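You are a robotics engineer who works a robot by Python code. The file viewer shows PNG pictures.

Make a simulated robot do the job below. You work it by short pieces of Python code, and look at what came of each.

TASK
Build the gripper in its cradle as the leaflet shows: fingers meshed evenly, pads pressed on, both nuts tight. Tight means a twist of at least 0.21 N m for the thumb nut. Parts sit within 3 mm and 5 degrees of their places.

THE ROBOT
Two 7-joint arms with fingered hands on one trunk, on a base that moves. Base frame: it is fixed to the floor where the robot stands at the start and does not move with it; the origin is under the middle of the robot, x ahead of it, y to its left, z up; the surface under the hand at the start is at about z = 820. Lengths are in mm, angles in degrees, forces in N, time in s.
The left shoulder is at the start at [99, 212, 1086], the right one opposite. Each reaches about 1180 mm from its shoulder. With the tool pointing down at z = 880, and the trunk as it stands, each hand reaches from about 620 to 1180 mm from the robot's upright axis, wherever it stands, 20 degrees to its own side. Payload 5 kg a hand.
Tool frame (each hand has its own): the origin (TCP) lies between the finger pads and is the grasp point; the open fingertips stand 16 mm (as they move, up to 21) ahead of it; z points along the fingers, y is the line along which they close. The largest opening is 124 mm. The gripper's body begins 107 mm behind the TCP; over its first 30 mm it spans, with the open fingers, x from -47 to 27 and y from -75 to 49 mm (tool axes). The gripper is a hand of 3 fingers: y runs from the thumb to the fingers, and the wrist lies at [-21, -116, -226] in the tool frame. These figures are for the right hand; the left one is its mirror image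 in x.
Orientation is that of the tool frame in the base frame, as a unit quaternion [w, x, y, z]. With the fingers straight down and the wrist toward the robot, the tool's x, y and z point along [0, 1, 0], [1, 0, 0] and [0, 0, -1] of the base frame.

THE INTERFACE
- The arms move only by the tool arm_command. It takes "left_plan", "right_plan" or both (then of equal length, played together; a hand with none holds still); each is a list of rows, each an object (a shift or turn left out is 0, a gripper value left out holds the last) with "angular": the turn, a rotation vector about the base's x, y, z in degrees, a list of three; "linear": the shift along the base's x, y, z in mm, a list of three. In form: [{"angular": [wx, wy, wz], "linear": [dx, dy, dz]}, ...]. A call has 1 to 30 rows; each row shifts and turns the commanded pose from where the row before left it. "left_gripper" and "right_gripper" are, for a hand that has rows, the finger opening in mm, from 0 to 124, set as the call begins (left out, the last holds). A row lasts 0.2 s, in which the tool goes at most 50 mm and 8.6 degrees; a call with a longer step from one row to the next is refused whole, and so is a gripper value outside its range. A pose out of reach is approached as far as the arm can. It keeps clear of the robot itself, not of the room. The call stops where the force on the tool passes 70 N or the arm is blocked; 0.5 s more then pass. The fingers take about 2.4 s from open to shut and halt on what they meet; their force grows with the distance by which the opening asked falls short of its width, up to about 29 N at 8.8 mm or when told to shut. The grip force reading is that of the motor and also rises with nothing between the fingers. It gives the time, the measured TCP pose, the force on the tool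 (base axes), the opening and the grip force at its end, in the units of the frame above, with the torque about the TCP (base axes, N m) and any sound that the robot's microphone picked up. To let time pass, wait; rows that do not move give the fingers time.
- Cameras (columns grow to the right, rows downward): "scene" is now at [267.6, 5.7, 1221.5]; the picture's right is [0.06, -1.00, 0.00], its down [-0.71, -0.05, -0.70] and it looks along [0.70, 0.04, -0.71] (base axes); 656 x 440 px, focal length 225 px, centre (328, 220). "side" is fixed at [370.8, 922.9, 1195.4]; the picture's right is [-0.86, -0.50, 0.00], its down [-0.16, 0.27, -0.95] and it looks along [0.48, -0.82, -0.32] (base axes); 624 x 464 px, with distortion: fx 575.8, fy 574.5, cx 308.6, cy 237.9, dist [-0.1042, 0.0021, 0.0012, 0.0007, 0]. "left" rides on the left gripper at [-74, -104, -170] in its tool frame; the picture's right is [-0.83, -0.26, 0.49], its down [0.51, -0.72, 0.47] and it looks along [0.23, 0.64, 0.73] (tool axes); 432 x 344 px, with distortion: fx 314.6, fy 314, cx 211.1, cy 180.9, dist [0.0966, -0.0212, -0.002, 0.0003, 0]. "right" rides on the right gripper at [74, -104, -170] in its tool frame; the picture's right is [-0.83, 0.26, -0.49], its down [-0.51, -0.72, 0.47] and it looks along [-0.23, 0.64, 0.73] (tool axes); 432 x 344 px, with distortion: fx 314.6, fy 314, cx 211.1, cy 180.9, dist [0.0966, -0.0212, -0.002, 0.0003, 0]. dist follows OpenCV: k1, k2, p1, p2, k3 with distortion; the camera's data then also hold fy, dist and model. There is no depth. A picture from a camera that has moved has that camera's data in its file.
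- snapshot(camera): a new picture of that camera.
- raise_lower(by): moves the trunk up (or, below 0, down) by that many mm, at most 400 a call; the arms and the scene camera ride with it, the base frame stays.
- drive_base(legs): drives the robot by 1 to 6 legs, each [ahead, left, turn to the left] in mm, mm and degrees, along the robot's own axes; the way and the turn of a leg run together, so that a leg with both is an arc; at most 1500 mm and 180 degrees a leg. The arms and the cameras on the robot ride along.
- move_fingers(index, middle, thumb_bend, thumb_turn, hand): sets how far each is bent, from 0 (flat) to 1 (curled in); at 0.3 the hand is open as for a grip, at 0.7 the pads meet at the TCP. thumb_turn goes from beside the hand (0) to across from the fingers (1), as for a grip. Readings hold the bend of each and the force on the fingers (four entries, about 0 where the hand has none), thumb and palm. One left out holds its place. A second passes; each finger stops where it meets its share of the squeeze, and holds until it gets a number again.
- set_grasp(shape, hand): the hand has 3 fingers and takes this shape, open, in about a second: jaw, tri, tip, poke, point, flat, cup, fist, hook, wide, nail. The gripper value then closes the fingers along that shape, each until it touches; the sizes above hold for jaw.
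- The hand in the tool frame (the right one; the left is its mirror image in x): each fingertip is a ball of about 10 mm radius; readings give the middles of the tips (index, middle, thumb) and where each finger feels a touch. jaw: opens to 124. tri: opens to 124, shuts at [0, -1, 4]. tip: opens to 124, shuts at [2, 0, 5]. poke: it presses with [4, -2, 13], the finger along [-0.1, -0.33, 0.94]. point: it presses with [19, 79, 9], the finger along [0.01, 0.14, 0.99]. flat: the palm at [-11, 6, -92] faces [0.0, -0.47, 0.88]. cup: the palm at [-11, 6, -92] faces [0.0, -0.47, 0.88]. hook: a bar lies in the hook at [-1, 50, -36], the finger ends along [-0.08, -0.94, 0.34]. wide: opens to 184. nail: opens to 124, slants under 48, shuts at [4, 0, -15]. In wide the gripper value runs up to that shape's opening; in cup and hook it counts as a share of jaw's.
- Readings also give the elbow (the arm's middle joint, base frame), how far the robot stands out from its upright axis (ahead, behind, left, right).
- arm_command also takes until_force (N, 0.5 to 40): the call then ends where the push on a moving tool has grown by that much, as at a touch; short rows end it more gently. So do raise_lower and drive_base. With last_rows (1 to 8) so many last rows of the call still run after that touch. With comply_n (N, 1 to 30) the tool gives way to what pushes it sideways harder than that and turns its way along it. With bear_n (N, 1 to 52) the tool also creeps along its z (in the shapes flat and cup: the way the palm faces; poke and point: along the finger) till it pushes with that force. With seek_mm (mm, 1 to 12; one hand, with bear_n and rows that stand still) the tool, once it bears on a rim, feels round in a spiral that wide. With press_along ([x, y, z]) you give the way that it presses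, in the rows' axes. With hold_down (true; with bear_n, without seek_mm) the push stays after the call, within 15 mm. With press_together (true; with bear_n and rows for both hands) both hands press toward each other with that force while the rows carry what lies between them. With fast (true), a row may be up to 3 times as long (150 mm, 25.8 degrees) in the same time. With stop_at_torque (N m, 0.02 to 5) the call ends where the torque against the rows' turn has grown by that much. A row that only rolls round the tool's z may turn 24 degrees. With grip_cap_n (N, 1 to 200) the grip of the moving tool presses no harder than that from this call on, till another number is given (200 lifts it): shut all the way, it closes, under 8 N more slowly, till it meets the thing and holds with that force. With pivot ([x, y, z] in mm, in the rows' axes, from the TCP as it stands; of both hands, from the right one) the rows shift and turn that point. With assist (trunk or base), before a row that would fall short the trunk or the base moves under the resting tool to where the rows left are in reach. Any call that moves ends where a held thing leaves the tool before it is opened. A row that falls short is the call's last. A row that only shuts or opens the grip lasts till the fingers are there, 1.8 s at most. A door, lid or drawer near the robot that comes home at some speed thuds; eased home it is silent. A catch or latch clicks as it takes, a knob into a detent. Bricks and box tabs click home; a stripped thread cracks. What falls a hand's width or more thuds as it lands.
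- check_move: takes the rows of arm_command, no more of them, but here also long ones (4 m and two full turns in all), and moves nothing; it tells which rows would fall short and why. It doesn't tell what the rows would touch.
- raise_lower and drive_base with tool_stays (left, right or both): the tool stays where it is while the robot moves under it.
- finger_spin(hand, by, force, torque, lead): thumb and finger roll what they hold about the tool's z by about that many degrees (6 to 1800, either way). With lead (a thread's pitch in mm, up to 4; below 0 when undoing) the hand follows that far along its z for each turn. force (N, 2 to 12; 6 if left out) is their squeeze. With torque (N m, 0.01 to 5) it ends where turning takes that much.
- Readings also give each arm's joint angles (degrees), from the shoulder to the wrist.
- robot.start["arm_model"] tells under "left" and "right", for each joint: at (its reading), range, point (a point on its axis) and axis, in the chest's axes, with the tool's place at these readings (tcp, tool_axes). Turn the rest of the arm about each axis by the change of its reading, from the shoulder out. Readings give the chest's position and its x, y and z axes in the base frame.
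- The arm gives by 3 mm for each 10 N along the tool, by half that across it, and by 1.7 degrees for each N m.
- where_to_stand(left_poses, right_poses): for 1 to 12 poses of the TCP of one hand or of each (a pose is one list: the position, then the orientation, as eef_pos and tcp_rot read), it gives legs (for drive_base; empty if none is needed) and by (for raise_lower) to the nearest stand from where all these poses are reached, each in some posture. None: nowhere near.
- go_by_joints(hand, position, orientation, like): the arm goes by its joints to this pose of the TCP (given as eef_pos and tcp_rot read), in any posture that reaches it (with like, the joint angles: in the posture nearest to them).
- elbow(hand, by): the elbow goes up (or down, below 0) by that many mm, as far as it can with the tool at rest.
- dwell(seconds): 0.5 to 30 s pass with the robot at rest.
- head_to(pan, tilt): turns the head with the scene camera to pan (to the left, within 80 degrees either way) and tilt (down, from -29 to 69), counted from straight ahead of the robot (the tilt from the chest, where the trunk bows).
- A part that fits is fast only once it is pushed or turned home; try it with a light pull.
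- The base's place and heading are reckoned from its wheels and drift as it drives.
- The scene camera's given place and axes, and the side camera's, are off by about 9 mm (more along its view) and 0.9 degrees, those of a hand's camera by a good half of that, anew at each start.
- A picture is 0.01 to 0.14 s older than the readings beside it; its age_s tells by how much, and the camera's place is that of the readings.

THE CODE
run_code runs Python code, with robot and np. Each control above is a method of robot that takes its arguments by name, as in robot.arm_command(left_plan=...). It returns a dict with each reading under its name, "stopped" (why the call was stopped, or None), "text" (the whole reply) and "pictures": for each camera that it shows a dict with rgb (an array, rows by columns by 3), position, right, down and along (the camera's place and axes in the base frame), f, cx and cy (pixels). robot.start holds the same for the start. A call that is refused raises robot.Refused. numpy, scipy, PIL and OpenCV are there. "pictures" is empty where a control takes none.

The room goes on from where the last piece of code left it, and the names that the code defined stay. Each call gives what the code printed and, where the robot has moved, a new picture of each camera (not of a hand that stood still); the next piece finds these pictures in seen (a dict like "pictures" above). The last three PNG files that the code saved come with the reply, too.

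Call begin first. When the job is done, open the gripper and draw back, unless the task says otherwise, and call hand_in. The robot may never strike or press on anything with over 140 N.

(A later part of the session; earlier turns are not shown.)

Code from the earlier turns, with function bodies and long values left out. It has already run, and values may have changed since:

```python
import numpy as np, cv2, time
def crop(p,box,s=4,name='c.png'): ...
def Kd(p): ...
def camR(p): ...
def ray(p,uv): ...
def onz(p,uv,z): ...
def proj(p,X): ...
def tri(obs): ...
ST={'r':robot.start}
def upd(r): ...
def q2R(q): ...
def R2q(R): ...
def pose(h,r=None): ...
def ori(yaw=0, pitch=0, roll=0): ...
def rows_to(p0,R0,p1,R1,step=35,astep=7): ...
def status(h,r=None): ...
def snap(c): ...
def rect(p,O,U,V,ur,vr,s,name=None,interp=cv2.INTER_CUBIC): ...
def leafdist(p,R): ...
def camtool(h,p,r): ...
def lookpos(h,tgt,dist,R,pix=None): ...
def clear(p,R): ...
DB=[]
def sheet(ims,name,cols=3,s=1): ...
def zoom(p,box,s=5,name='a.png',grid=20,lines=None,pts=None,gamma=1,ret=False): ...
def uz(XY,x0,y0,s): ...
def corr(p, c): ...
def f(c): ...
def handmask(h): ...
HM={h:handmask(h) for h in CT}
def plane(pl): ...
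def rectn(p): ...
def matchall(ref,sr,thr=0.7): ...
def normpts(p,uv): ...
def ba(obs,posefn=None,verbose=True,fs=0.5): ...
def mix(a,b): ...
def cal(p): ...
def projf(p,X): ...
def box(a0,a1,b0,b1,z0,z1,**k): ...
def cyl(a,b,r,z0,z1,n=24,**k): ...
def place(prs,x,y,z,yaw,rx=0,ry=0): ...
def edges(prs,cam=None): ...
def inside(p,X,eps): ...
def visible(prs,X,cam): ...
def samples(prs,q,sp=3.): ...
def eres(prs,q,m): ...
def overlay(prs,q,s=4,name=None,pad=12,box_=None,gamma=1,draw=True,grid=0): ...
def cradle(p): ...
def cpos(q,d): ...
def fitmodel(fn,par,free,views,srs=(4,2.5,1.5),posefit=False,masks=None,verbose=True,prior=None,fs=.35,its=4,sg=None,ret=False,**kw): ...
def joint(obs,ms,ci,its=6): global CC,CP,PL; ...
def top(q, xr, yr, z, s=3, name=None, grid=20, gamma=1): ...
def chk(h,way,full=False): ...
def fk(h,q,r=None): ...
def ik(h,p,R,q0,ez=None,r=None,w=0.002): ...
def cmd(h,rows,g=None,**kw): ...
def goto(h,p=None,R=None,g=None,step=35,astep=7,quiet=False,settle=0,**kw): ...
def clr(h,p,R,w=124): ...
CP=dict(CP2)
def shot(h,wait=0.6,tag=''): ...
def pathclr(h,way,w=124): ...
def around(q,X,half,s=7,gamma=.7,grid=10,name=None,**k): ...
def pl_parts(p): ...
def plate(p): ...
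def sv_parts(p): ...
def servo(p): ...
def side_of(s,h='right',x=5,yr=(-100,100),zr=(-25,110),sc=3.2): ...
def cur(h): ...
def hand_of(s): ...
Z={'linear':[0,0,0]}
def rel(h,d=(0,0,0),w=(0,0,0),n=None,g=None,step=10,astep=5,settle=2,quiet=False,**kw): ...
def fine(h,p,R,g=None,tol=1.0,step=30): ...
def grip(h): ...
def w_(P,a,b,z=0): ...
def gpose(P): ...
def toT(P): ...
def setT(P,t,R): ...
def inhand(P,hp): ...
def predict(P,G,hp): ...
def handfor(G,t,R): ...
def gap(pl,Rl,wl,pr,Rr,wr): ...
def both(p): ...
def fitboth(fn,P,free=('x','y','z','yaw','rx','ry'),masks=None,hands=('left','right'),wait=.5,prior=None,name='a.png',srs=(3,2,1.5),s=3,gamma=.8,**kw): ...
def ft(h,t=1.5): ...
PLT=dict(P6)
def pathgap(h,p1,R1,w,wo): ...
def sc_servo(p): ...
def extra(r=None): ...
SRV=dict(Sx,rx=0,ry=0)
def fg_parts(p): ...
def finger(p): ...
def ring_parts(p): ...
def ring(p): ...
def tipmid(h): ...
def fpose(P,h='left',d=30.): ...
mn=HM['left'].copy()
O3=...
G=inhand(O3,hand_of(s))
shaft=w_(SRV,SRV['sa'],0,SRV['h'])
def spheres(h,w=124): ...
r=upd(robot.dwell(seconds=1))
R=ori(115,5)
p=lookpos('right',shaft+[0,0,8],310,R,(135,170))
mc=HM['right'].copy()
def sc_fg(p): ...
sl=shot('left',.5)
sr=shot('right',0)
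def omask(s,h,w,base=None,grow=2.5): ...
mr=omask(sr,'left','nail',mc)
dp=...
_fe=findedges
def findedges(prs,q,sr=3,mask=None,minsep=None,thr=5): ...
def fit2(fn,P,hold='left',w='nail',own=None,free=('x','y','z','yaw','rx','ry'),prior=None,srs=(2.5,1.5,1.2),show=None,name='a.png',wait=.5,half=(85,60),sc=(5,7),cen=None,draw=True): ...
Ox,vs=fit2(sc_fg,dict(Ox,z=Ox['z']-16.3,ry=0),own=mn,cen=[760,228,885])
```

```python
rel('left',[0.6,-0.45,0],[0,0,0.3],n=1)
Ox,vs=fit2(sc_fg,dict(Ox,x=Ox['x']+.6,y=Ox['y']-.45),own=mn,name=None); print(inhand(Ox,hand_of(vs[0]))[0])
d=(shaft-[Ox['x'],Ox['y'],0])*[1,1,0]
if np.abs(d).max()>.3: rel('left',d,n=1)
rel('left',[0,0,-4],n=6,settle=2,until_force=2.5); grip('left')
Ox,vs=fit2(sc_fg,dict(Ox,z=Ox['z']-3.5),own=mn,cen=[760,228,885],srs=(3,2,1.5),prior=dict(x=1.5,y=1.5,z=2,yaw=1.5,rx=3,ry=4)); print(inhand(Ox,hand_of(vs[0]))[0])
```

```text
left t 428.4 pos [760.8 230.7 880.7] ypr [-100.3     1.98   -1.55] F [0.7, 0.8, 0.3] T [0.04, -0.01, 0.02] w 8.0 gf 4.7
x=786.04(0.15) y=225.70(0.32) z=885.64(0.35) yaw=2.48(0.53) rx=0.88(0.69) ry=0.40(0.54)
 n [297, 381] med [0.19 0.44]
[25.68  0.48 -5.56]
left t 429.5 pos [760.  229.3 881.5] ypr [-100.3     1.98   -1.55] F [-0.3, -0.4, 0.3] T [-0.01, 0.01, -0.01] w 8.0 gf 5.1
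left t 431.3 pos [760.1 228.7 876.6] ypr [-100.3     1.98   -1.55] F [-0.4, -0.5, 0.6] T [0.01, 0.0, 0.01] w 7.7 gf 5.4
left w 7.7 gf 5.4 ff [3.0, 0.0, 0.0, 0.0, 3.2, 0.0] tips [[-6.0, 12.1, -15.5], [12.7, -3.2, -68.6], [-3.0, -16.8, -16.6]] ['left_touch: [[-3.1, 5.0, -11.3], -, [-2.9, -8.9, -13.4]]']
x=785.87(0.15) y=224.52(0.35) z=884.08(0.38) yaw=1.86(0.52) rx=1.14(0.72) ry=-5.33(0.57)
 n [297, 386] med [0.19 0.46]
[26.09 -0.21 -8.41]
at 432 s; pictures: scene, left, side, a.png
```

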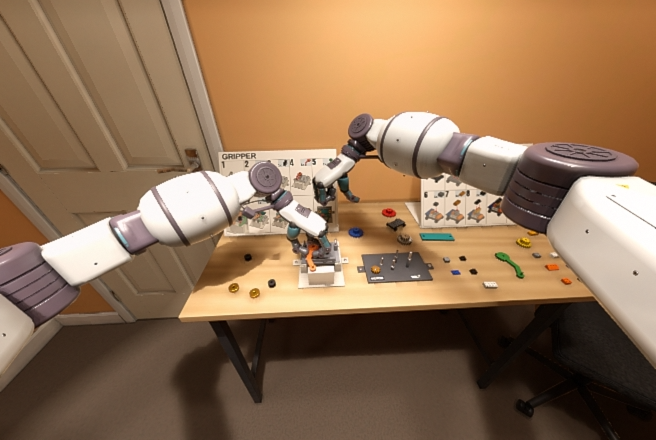

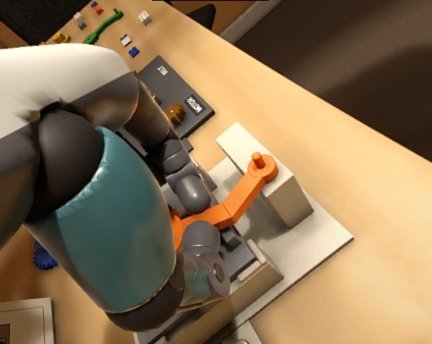

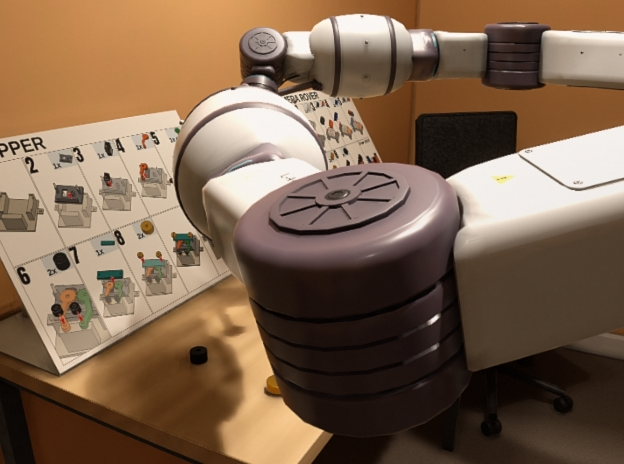

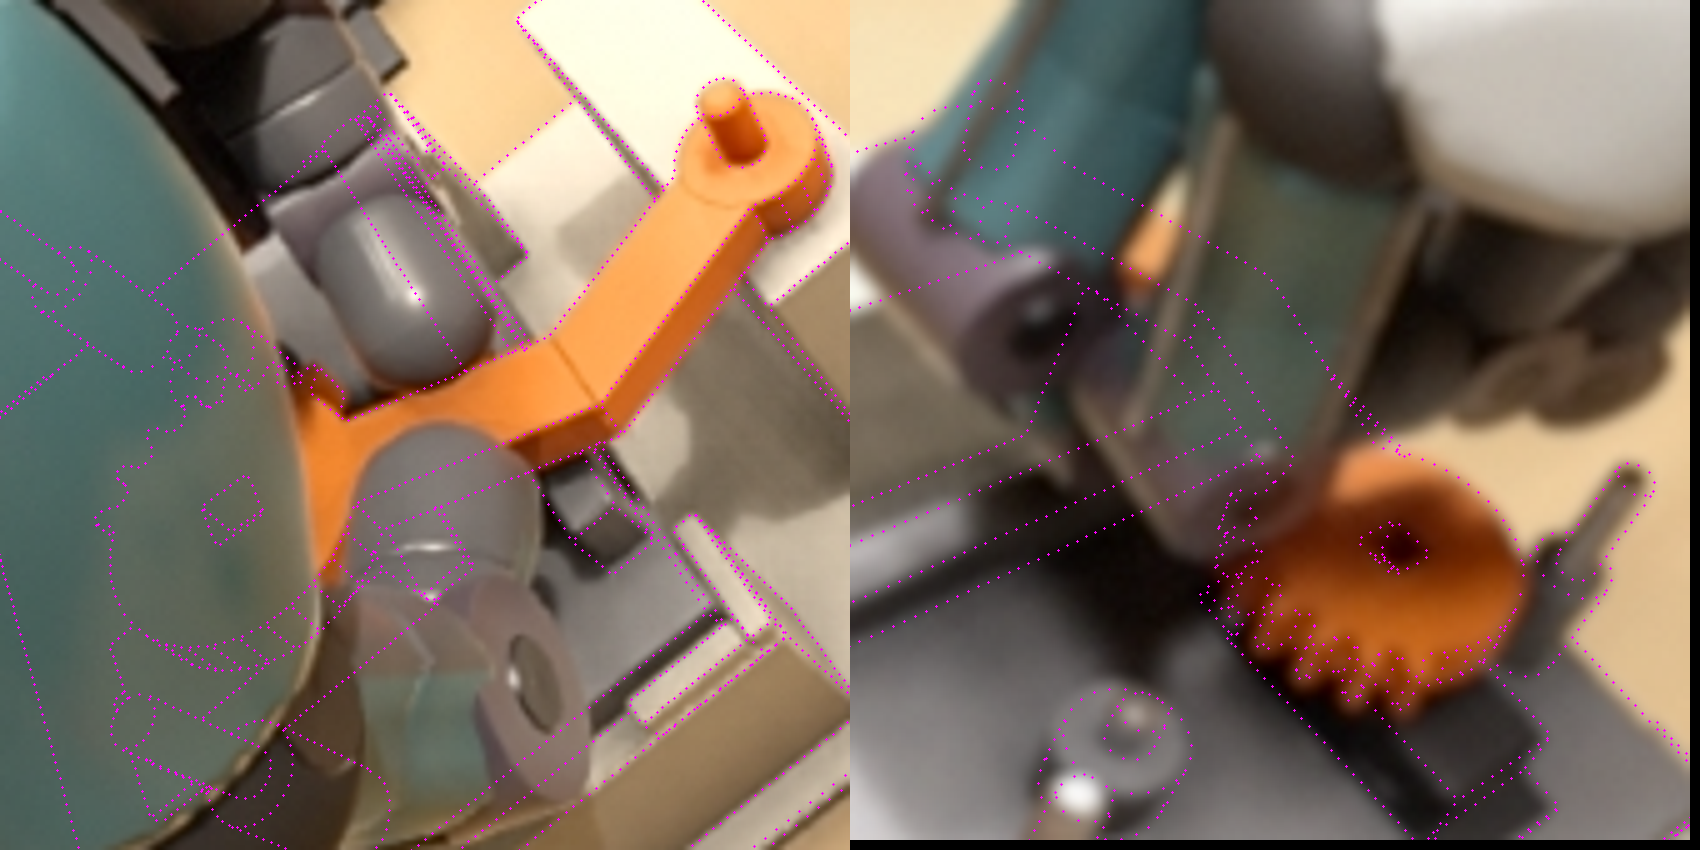

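```python
rel('left',[0,0.5,-1.2],[0,0,0.5],n=3,settle=2); grip('left')
Ox,vs=fit2(sc_fg,Ox,own=mn,name=None,srs=(3,2,1.5),prior=dict(x=1.5,y=1.5,z=2,yaw=1.5,rx=3,ry=4)); ft('left',1)
r=rel('left',[0,0,-1.5],n=3,settle=2); grip('left'); extra()
Ox,vs=fit2(sc_fg,Ox,own=mn,cen=[760,228,885],srs=(3,2,1.5),prior=dict(x=1.5,y=1.5,z=2,yaw=1.5,rx=3,ry=4)); ft('left',1);
```

```text
left t 432.9 pos [759.9 228.7 876.2] ypr [-99.84   2.09  -1.55] F [-0.2, 0.8, 1.8] T [0.03, 0.0, -0.01] w 7.8 gf 5.2
left w 7.8 gf 5.2 ff [3.3, 0.1, 0.0, 0.1, 3.5, 0.0] tips [[-6.0, 12.1, -15.5], [12.7, -3.2, -68.6], [-3.0, -16.8, -16.6]] ['left_touch: [[-3.3, 5.3, -10.4], -, [-3.5, -8.3, -13.2]]']
x=785.70(0.14) y=224.32(0.31) z=883.94(0.34) yaw=1.82(0.49) rx=0.02(0.69) ry=-5.32(0.52)
 n [291, 386] med [0.18 0.4 ]
 F [-0.25 -0.25  1.5 ] T [0.005, -0.005, 0.0] pos [759.9 228.7 876.2]
left t 435.5 pos [759.6 228.5 875.1] ypr [-99.84   2.09  -1.55] F [-0.4, 0.3, 2.3] T [-0.02, -0.01, -0.03] w 7.8 gf 4.6
left w 7.8 gf 4.6 ff [3.7, 0.0, 0.0, 0.0, 3.8, 0.0] tips [[-6.0, 12.1, -15.5], [12.7, -3.2, -68.6], [-3.0, -16.8, -16.6]] ['left_touch: [[-3.2, 5.3, -10.6], -, [-2.6, -8.1, -13.6]]']
[]
x=785.57(0.15) y=224.26(0.33) z=883.69(0.35) yaw=2.00(0.49) rx=-0.61(0.70) ry=-5.39(0.52)
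 n [277, 381] med [0.2  0.42]
 F [-0.35 -0.1   1.9 ] T [0.015, 0.005, 0.005] pos [759.6 228.5 875.1]
at 437 s; pictures: scene, side, a.png
```

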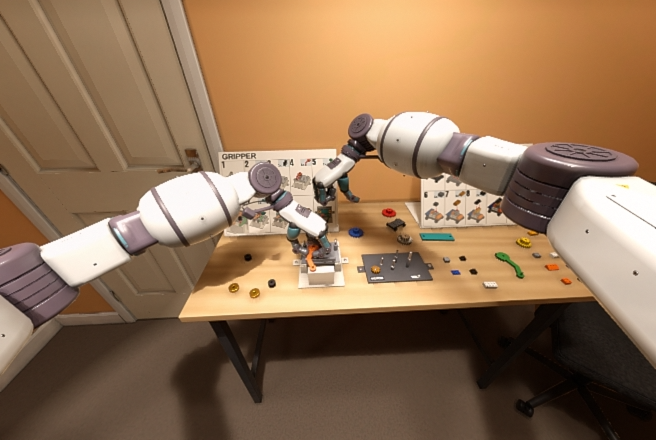

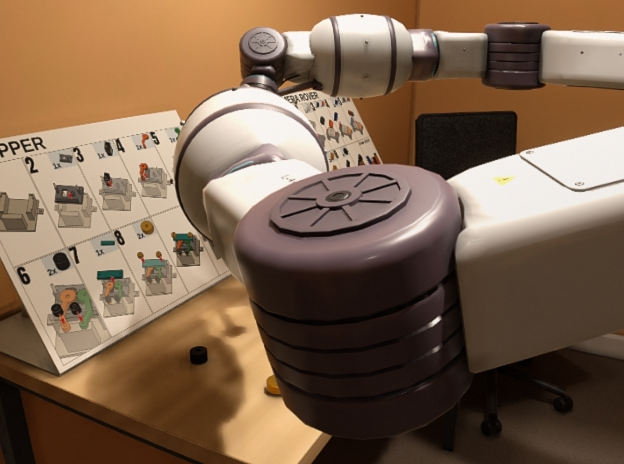

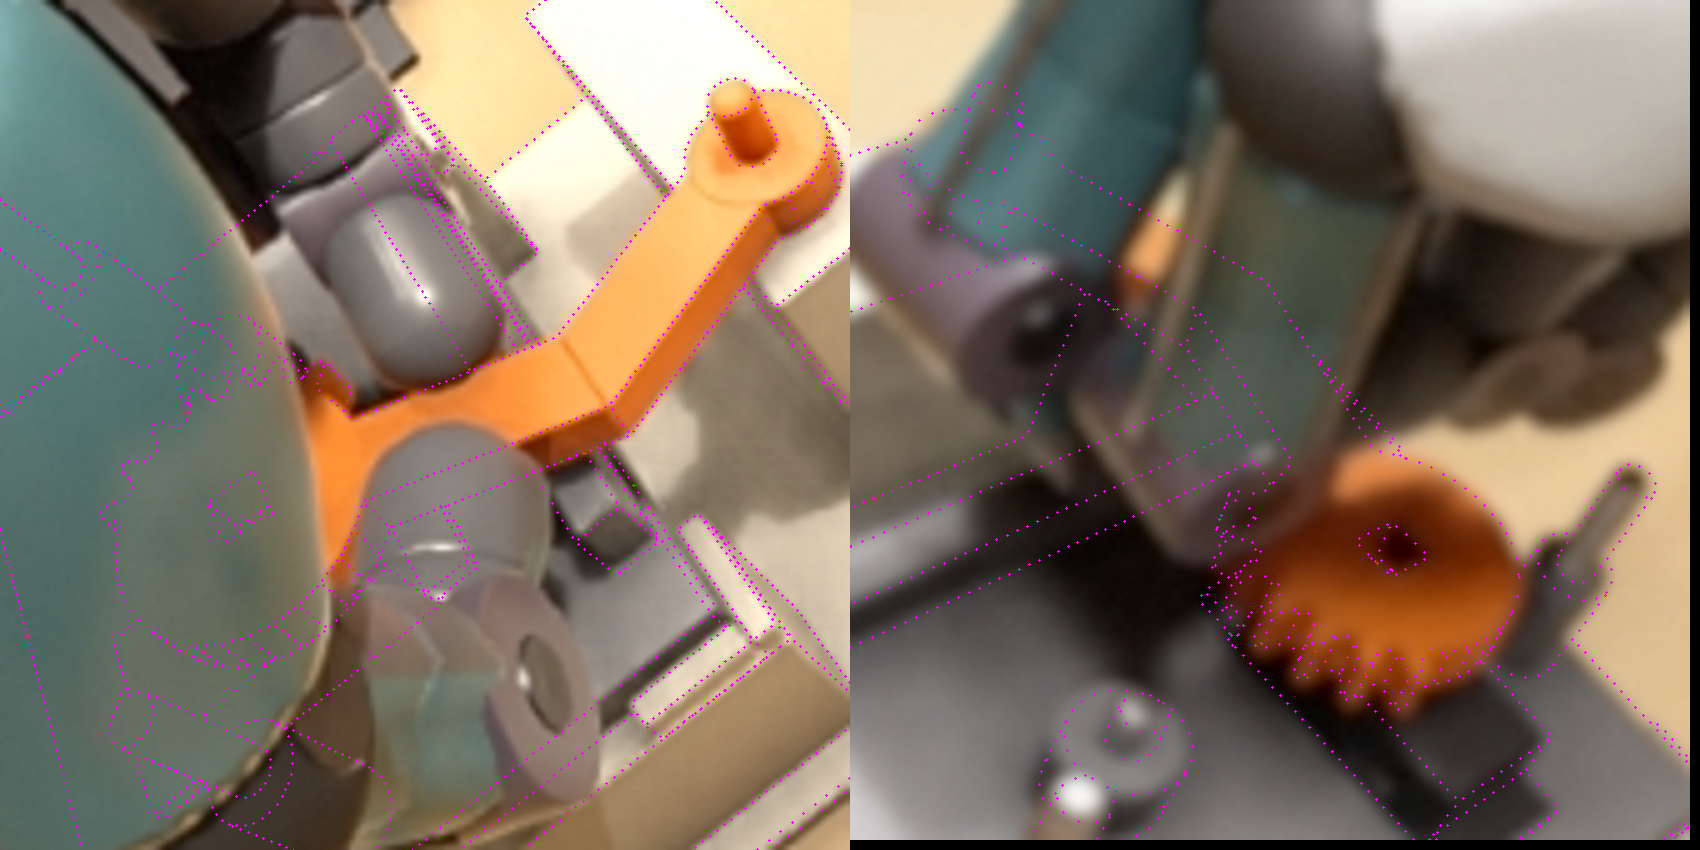

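```python
def rowsxy(L): return [{'linear':[float(a[0]),float(a[1]),float(a[2]) if len(a)>2 else 0.]} for a in L]
r=cmd('left',rowsxy([(0,.3),(0,.3),(0,.3),(0,.3),(0,.3),(0,0),(0,0),(0,0)]),bear_n=2.5); status('left'); grip('left'); extra()
z_=Ox['z']+pose('left')[0][2]-vs[0]['tcp'][2]
Ox,vs=fit2(sc_fg,dict(Ox,y=Ox['y']+.7),own=mn,cen=[760,228,885],srs=(3,2,1.5),prior=dict(x=1.5,y=1.5,z=2,yaw=1.5,rx=3,ry=4)); ft('left',1);
```

```text
left t 438.8 pos [760.9 230.8 877.1] ypr [-99.84   2.09  -1.55] F [-2.1, -1.4, 2.8] T [0.02, 0.0, -0.02] w 7.8 gf 5.0
left w 7.8 gf 5.0 ff [5.0, 0.0, 0.0, 0.0, 3.4, 0.0] tips [[-6.0, 12.1, -15.5], [12.7, -3.2, -68.6], [-3.0, -16.8, -16.6]] ['left_touch: [[-2.0, 5.2, -9.1], -, [-3.4, -7.8, -12.1]]']
[]
x=785.88(0.14) y=225.41(0.26) z=883.63(0.28) yaw=1.94(0.46) rx=-2.01(0.63) ry=-4.98(0.49)
 n [288, 394] med [0.18 0.21]
 F [-0.9  -1.35  2.8 ] T [-0.015, 0.01, -0.01] pos [760.9 230.9 876.9]
at 440 s; pictures: scene, side, a.png
```

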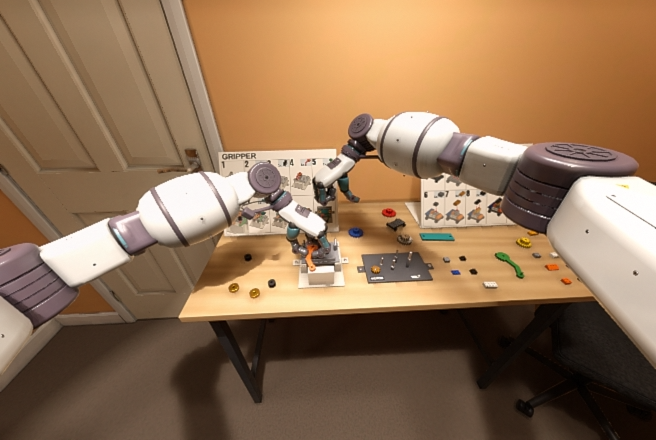

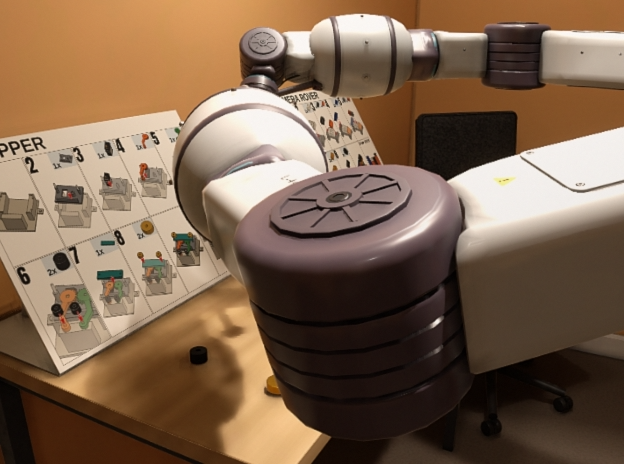

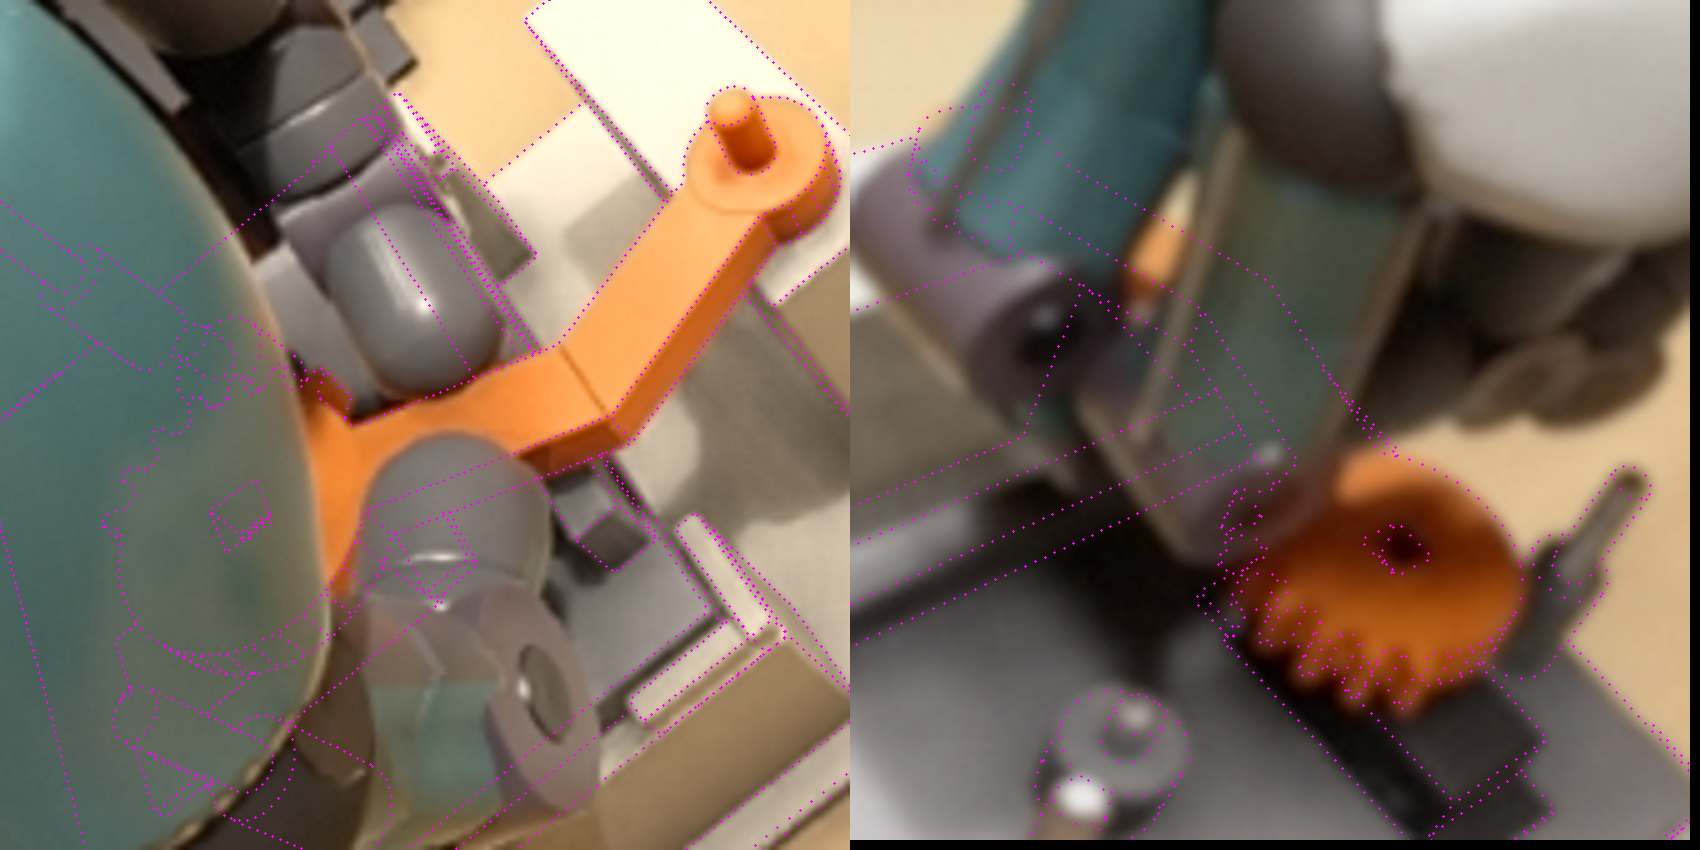

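```python
def circ(r,n=8,turns=1):
    pts=[(0,0)]+[(r*np.cos(2*np.pi*k/n),r*np.sin(2*np.pi*k/n)) for k in range(n*turns+1)]+[(0,0)]
    return np.diff(np.array(pts),axis=0)
rel('left',[-0.5,-0.7,0],n=1,settle=2,grip_cap_n=8,bear_n=3); grip('left')
r=cmd('left',rowsxy(circ(1.1,10))+[Z]*3,bear_n=4); status('left'); grip('left'); extra()
z_=Ox['z']+(pose('left')[0][2]-vs[0]['tcp'][2])*1.3
Ox,vs=fit2(sc_fg,dict(Ox,z=z_),own=mn,cen=[760,228,885],srs=(3,2,1.5),prior=dict(x=1.5,y=1.5,z=2,yaw=1.5,rx=3,ry=4)); ft('left',1);
```

```text
left t 441.1 pos [760.9 230.5 877.2] ypr [-99.84   2.09  -1.55] F [0.5, -1.2, 2.6] T [-0.04, -0.03, 0.0] w 7.0 gf 7.8
left w 7.0 gf 7.8 ff [7.9, 0.1, 0.0, 0.0, 6.7, 0.0] tips [[-6.0, 12.1, -15.5], [13.2, -2.7, -70.4], [-4.2, -16.7, -16.0]] ['left_touch: [[-0.2, 5.2, -7.7], -, [-2.3, -8.6, -11.9]]']
left t 444.3 pos [760.5 230.7 871.4] ypr [-99.96   1.97  -1.44] F [0.5, -0.7, 3.6] T [0.04, 0.01, 0.0] w 7.1 gf 8.0
left w 7.1 gf 8.0 ff [7.7, 0.0, 0.1, 0.0, 7.5, 0.0] tips [[-6.0, 12.1, -15.5], [13.2, -2.7, -70.4], [-4.2, -16.7, -16.0]] ['left_touch: [[-1.7, 4.8, -9.0], -, [-3.2, -7.9, -12.0]]']
[]
x=786.09(0.17) y=225.85(0.44) z=874.31(0.36) yaw=2.22(0.56) rx=-4.46(1.08) ry=-1.97(0.66)
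 n [248, 379] med [0.21 0.23]
 F [0.65 0.2  3.15] T [-0.025, 0.045, 0.005] pos [760.5 230.7 871.4]
at 446 s; pictures: scene, left, side, a.png
```

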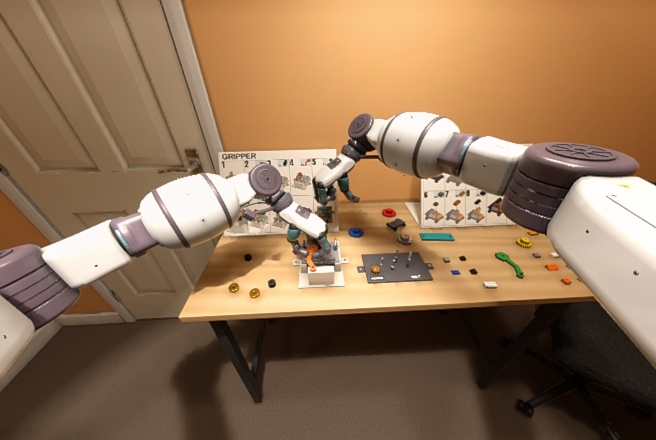

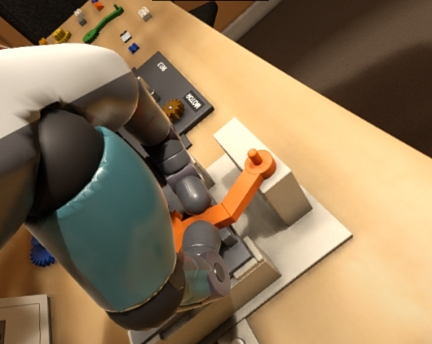

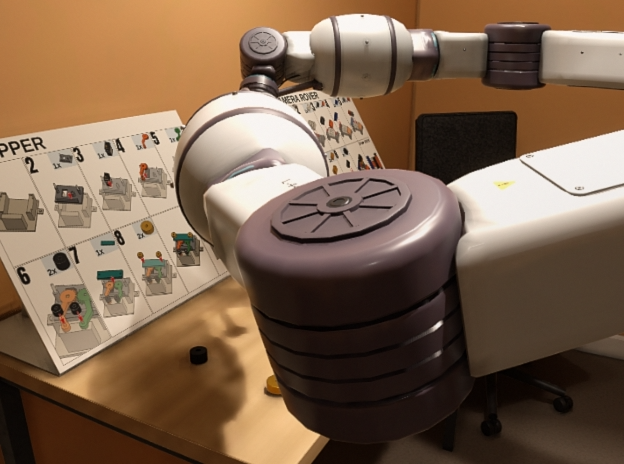

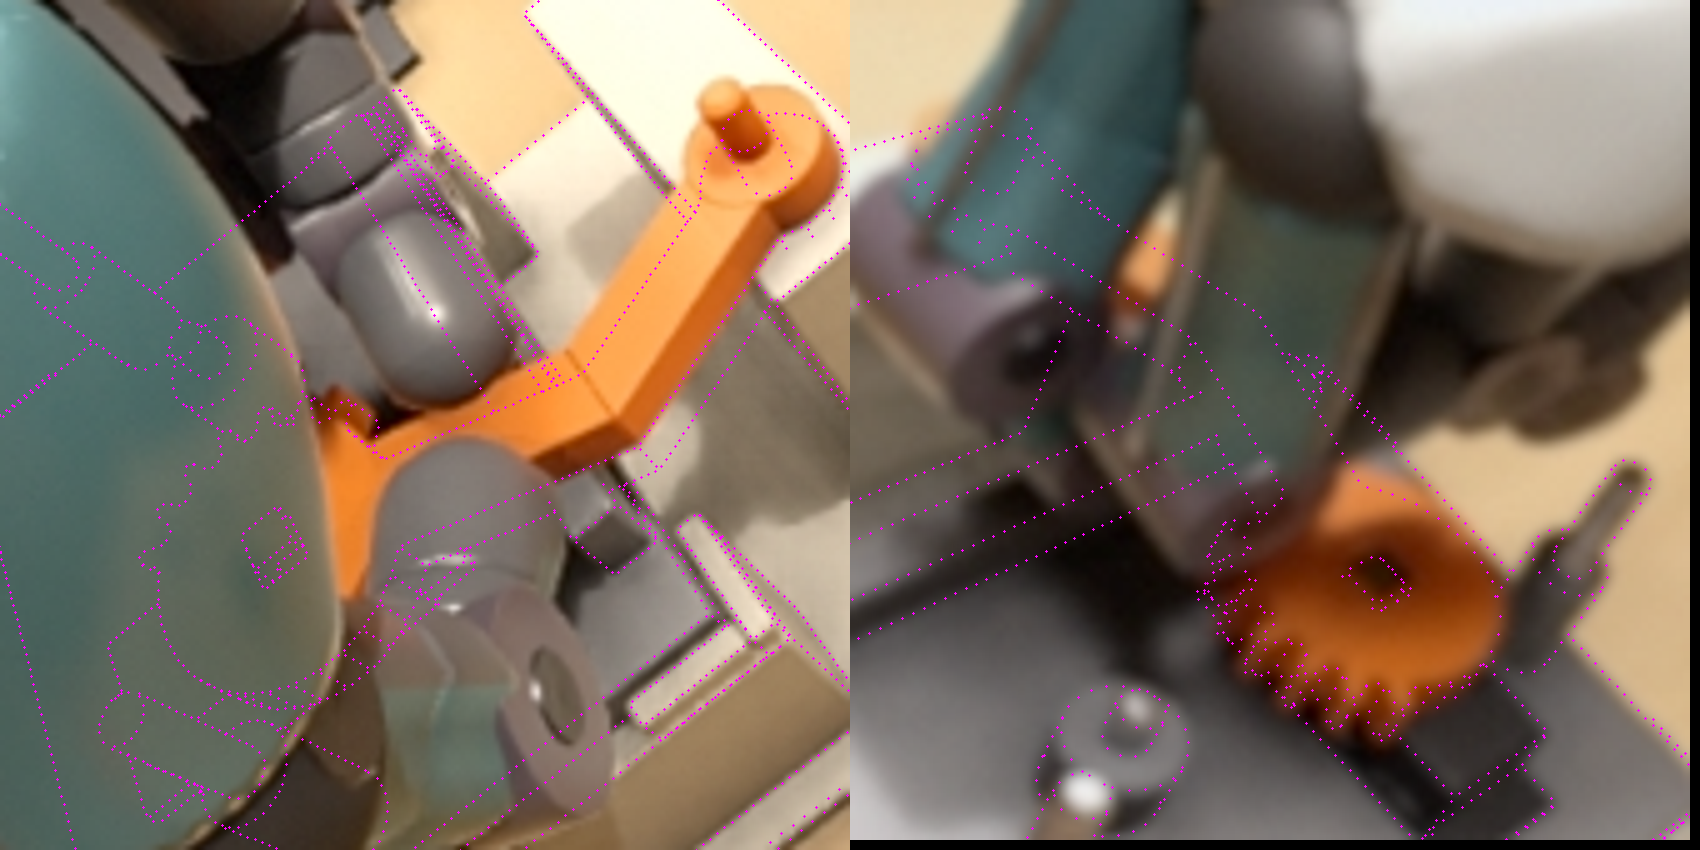

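```python
Ox,vs=fit2(sc_fg,dict(Ox,x=785.7,y=225.1,z=877,rx=0,ry=0,yaw=2.3),own=mn,cen=[760,228,885],srs=(3,2,1.5),prior=dict(x=1.5,y=1.5,z=2,yaw=1.5,rx=3,ry=3))
```

```text
x=785.64(0.14) y=225.28(0.28) z=876.80(0.28) yaw=2.67(0.44) rx=-0.11(0.68) ry=-0.28(0.47)
 n [285, 376] med [0.16 0.22]
at 446 s; pictures: scene, side, a.png
```

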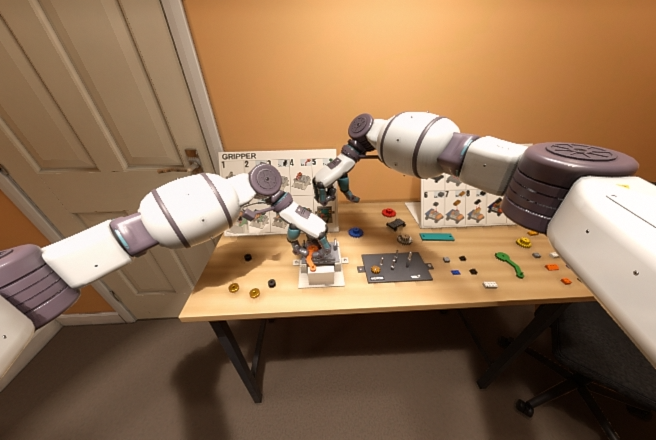

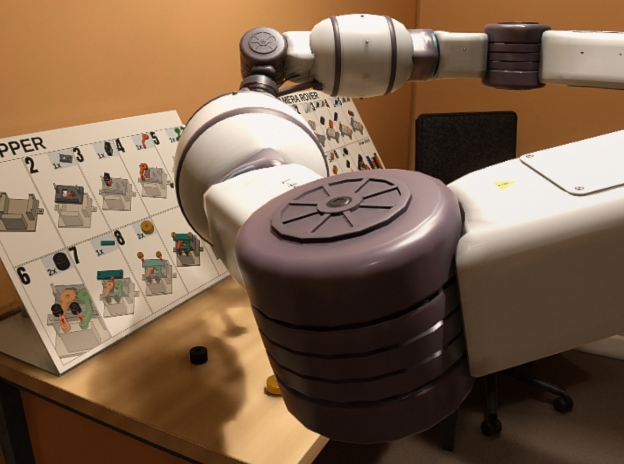

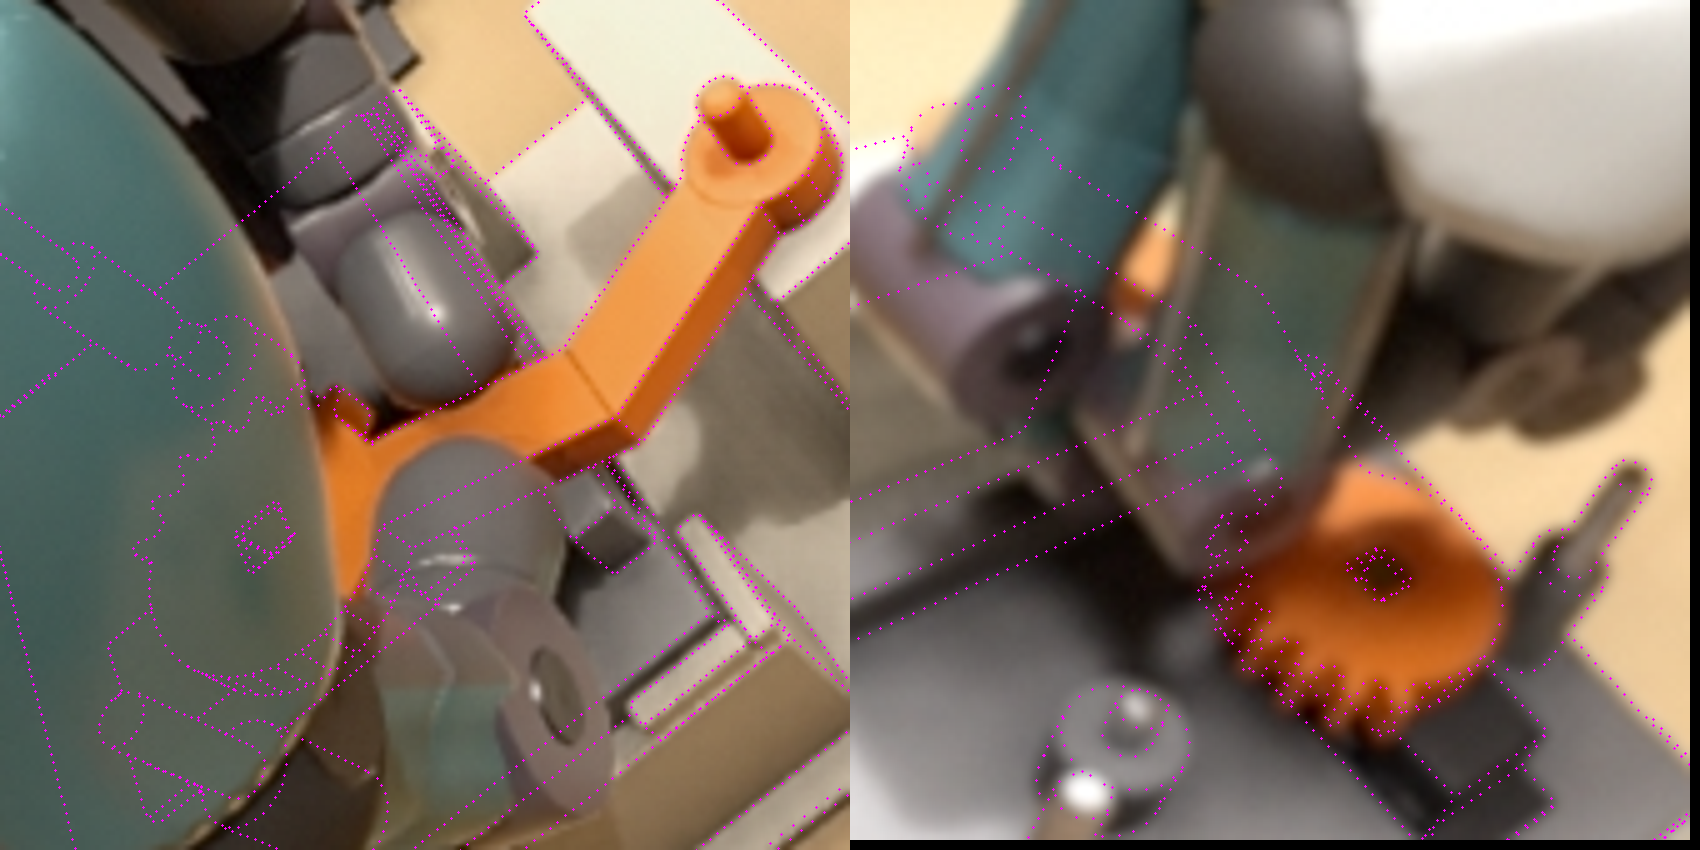

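```python
rel('left',[0,0,1.2],n=1,settle=0,g=22); cmd('left',[Z]*5); grip('left')
rel('left',[0,0,15],n=4,settle=0); rel('left',[0,0,60],n=4,settle=0)
goto('right',[850,20,980],ori(80,5)); goto('right',[800,-200,960],ori(10,0))
goto('left',[790,320,970],ori(-60))
upd(robot.set_grasp(shape='wide',hand='left'))
n6=len(DB)
for yaw,pi,ro,d in [(-70,-10,0,285),(-30,-24,0,280),(0,-5,0,290)]:
    R=ori(yaw,pi,ro);p=lookpos('left',[765,210,878],d,R,(300,165)); print(clr('left',p,R,184)); goto('left',p,R,settle=2); shot('left',0.5)
vs=DB[n6:]
def sc_all1(p): return cradle(CP)+plate(dict(PLT,x=p['px'],y=p['py'],yaw=p['pyaw']))+servo(SRV)+finger(p)
Ox,dp=fitmodel(sc_all1,dict(Ox,px=PLT['x'],py=PLT['y'],pyaw=PLT['yaw']),['x','y','z','yaw','rx','ry','px','py','pyaw'],vs,srs=(2.5,1.5),posefit=True,thr=3)
for v,d in zip(vs,dp): v['dp']=d
top(cal(vs[1]),(690,850),(140,275),884,7,'a.png',grid=10);
```

```text
left t 447.2 pos [759.9 231.3 871.9] ypr [-99.96   2.08  -1.43] F [0.5, 0.0, 0.4] T [-0.04, -0.03, -0.01] w 10.1 gf 0.2
left w 22.5 gf 0.1 ff [0.1, 0.1, 0.0, 0.0, 0.0, 0.0] tips [[-5.0, 20.3, -14.2], [12.6, -4.0, -56.9], [-2.7, -21.4, -15.5]] []
left t 449.5 pos [759.5 231.5 885.5] ypr [-99.96   2.08  -1.43] F [-0.3, 0.2, -0.1] T [0.02, 0.01, 0.0] w 22.5 gf 0.1
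left t 450.8 pos [760.9 229.4 945.9] ypr [-99.96   2.08  -1.43] F [0.5, -0.3, 0.3] T [0.0, -0.01, 0.03] w 22.5 gf 0.1
right t 452.9 pos [849.8  20.8 980.3] ypr [80.01  5.41  0.01] F [-0.3, 0.5, 1.0] T [0.01, 0.01, 0.01] w 94.1 gf 0.1
right t 456.3 pos [ 801.1 -197.5  959.8] ypr [ 9.98 -0.15  0.18] F [1.0, 0.1, 0.5] T [0.0, 0.01, -0.03] w 94.1 gf 0.1
left t 457.9 pos [787.9 320.7 969.9] ypr [-59.87   0.08  -0.14] F [-0.2, -0.5, 0.0] T [-0.01, 0.03, 0.01] w 22.5 gf 0.0
{'leaf': 106, 'leaf2': 364, 'wall': 255, 'zmin': 939}
left t 460.2 pos [824.9 283.1 951. ] ypr [-70.12 -10.15  -0.09] F [0.3, -0.4, 0.0] T [0.01, -0.02, 0.0] w 183.7 gf 0.1
{'leaf': 89, 'leaf2': 406, 'wall': 247, 'zmin': 919}
left t 462.7 pos [779.9 296.5 953.4] ypr [-29.87 -23.97  -0.14] F [0.6, -0.6, 0.5] T [0.01, 0.01, -0.03] w 183.7 gf 0.1
{'leaf': 161, 'leaf2': 474, 'wall': 312, 'zmin': 948}
left t 464.9 pos [706.  291.3 950.1] ypr [ 0.41 -5.02  0.02] F [1.1, 0.2, 0.2] T [0.01, -0.01, -0.01] w 183.7 gf 0.0
x=785.55(0.09) y=225.43(0.12) z=877.14(0.22) yaw=1.47(0.12) rx=0.47(0.59) ry=-0.13(0.26) px=791.96(0.06) py=205.24(0.07) pyaw=2.64(0.07)
 n [673, 523, 656] med [0.14 0.21 0.18]
at 465 s; pictures: scene, right, left, side, a.png
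```

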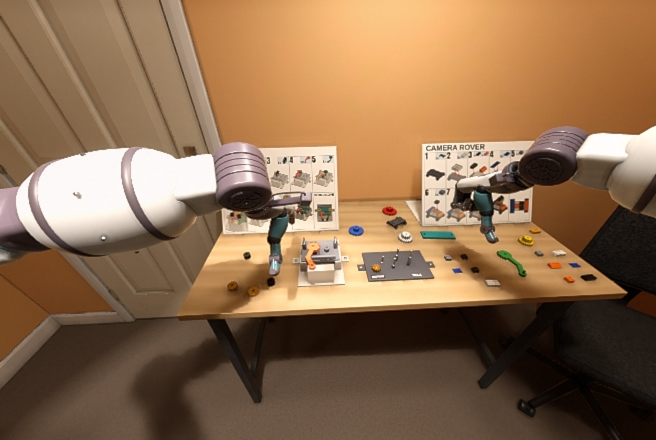

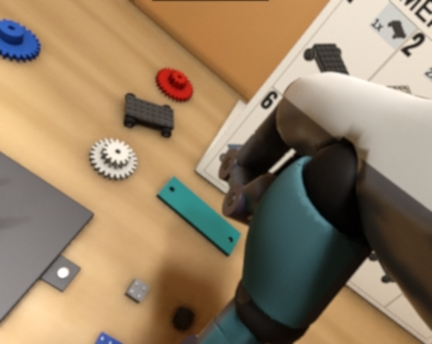

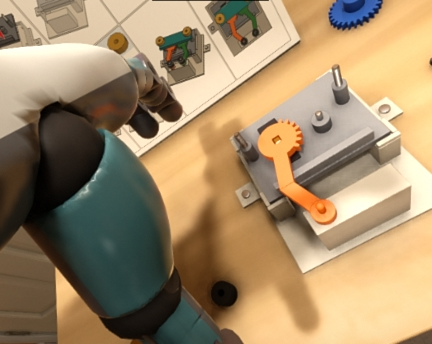

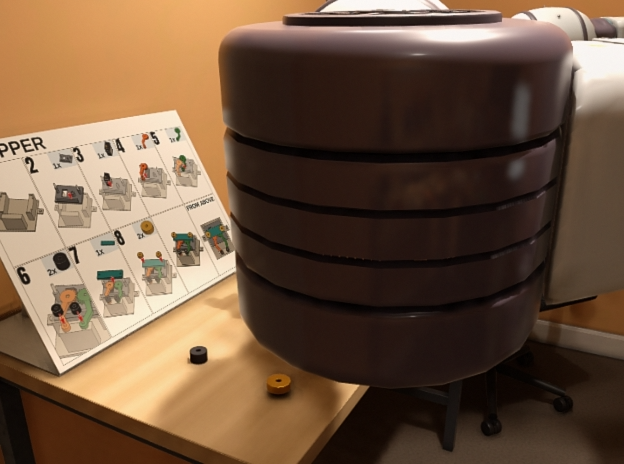

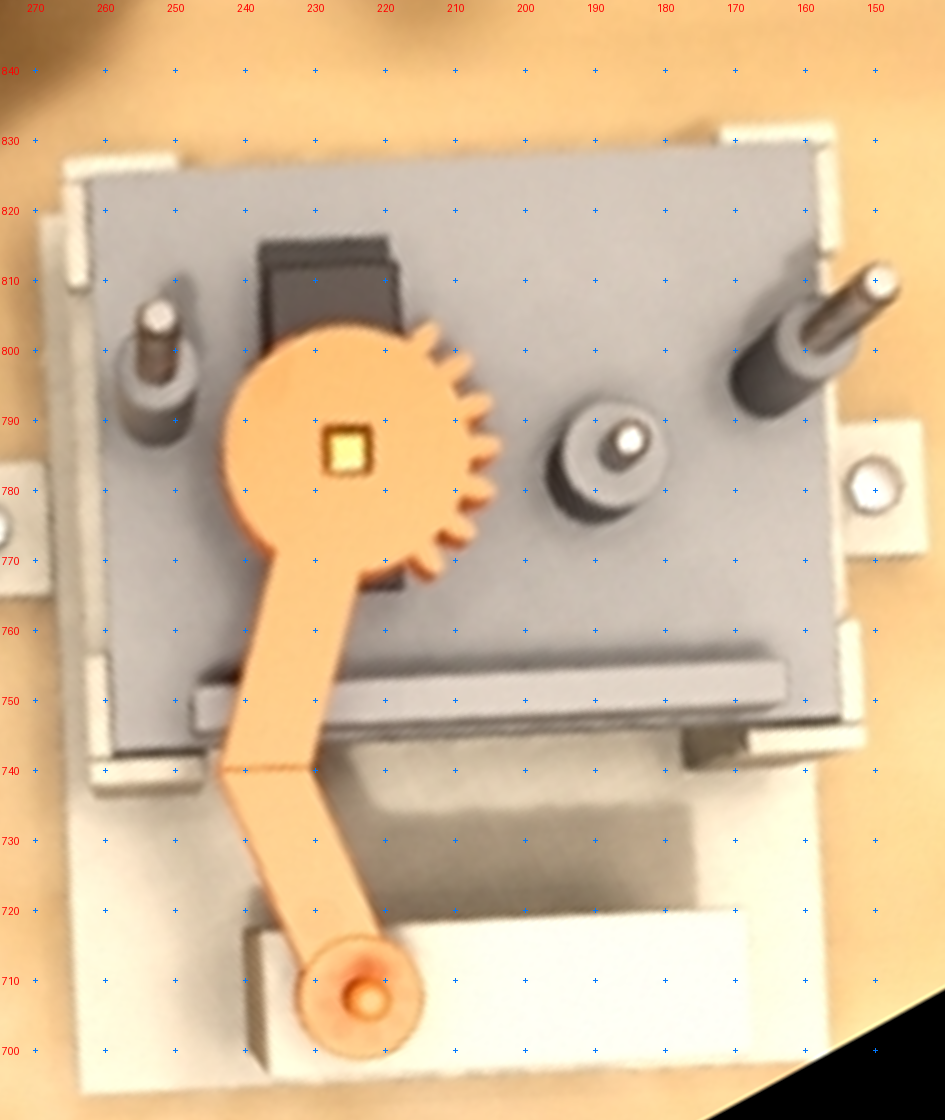

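```python
ORG=dict(Ox,rx=0,ry=0); PLT.update(x=Ox['px'],y=Ox['py'],yaw=Ox['pyaw'])
goto('left',[760,400,980],ori(-40,0))
n7=len(DB); views=[]
for tg,yaw,pi,ro,d,px in [([905,-210,825],20,-12,0,290,(125,150)),([905,-210,825],-25,-5,0,290,(125,150)),([780,-385,825],-35,-20,0,280,(125,160)),([780,-385,825],-70,-5,0,280,(125,160)),([780,-385,825],10,-15,0,280,(125,160)),([780,-385,825],50,-5,0,280,(125,160))]:
    R=ori(yaw,pi,ro)
    while True:
        p=lookpos('right',tg,d,R,px); c=clr('right',p,R,'curl')
        if c['leaf2']>=30 and c['zmin']>=880: break
        d+=5
    print(d,end=' '); views.append((p,R))
pathclr('right',views,'curl'); r=chk('right',views)
assert 'every row' in r['text']
for p,R in views:
    r=goto('right',p,R,quiet=True,settle=2)
    if r['stopped']:break
    s=shot('right',0.5); print(ST['r']['right_elbow'])
sheet(DB[n7:],'a.png',3)
sheet([top(cal(q),(720,850),(-430,-340),828,5.4,grid=10,gamma=.8) for q in DB[n7+2:n7+6]],'b.png',4)
sheet([top(cal(q),(870,950),(-280,-140),826,6,grid=10,gamma=.8) for q in DB[n7:n7+2]],'c.png',2)
```

```text
left t 467.1 pos [760.7 400.6 980.8] ypr [-39.95  -0.     0.  ] F [0.1, 0.0, -0.7] T [-0.03, 0.04, -0.03] w 183.7 gf 0.0
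290 290 280 280 280 280 [ 877.8 -311.1  897.1] {'leaf': 358, 'leaf2': 71, 'wall': 223, 'zmin': 907}
[ 806.7 -258.7  889.2] {'leaf': 386, 'leaf2': 71, 'wall': 223, 'zmin': 903}
[ 701.3 -428.6  897.6] {'leaf': 386, 'leaf2': 134, 'wall': 302, 'zmin': 902}
[ 684.5 -359.2  884.9] {'leaf': 476, 'leaf2': 229, 'wall': 406, 'zmin': 899}
[ 749.1 -472.6  893.9] {'leaf': 476, 'leaf2': 187, 'wall': 358, 'zmin': 899}
[ 805.4 -480.6  884.9] {'leaf': 589, 'leaf2': 142, 'wall': 316, 'zmin': 899}
right every row is in reach
[394.3, -435.9, 1221.7]
[347.6, -460.2, 1242.4]
[229.1, -512.3, 1207.4]
[263.8, -503.0, 1211.4]
[259.8, -501.2, 1199.4]
[336.2, -473.5, 1187.6]
at 484 s; pictures: scene, right, left, side, a.png, b.png, c.png
```

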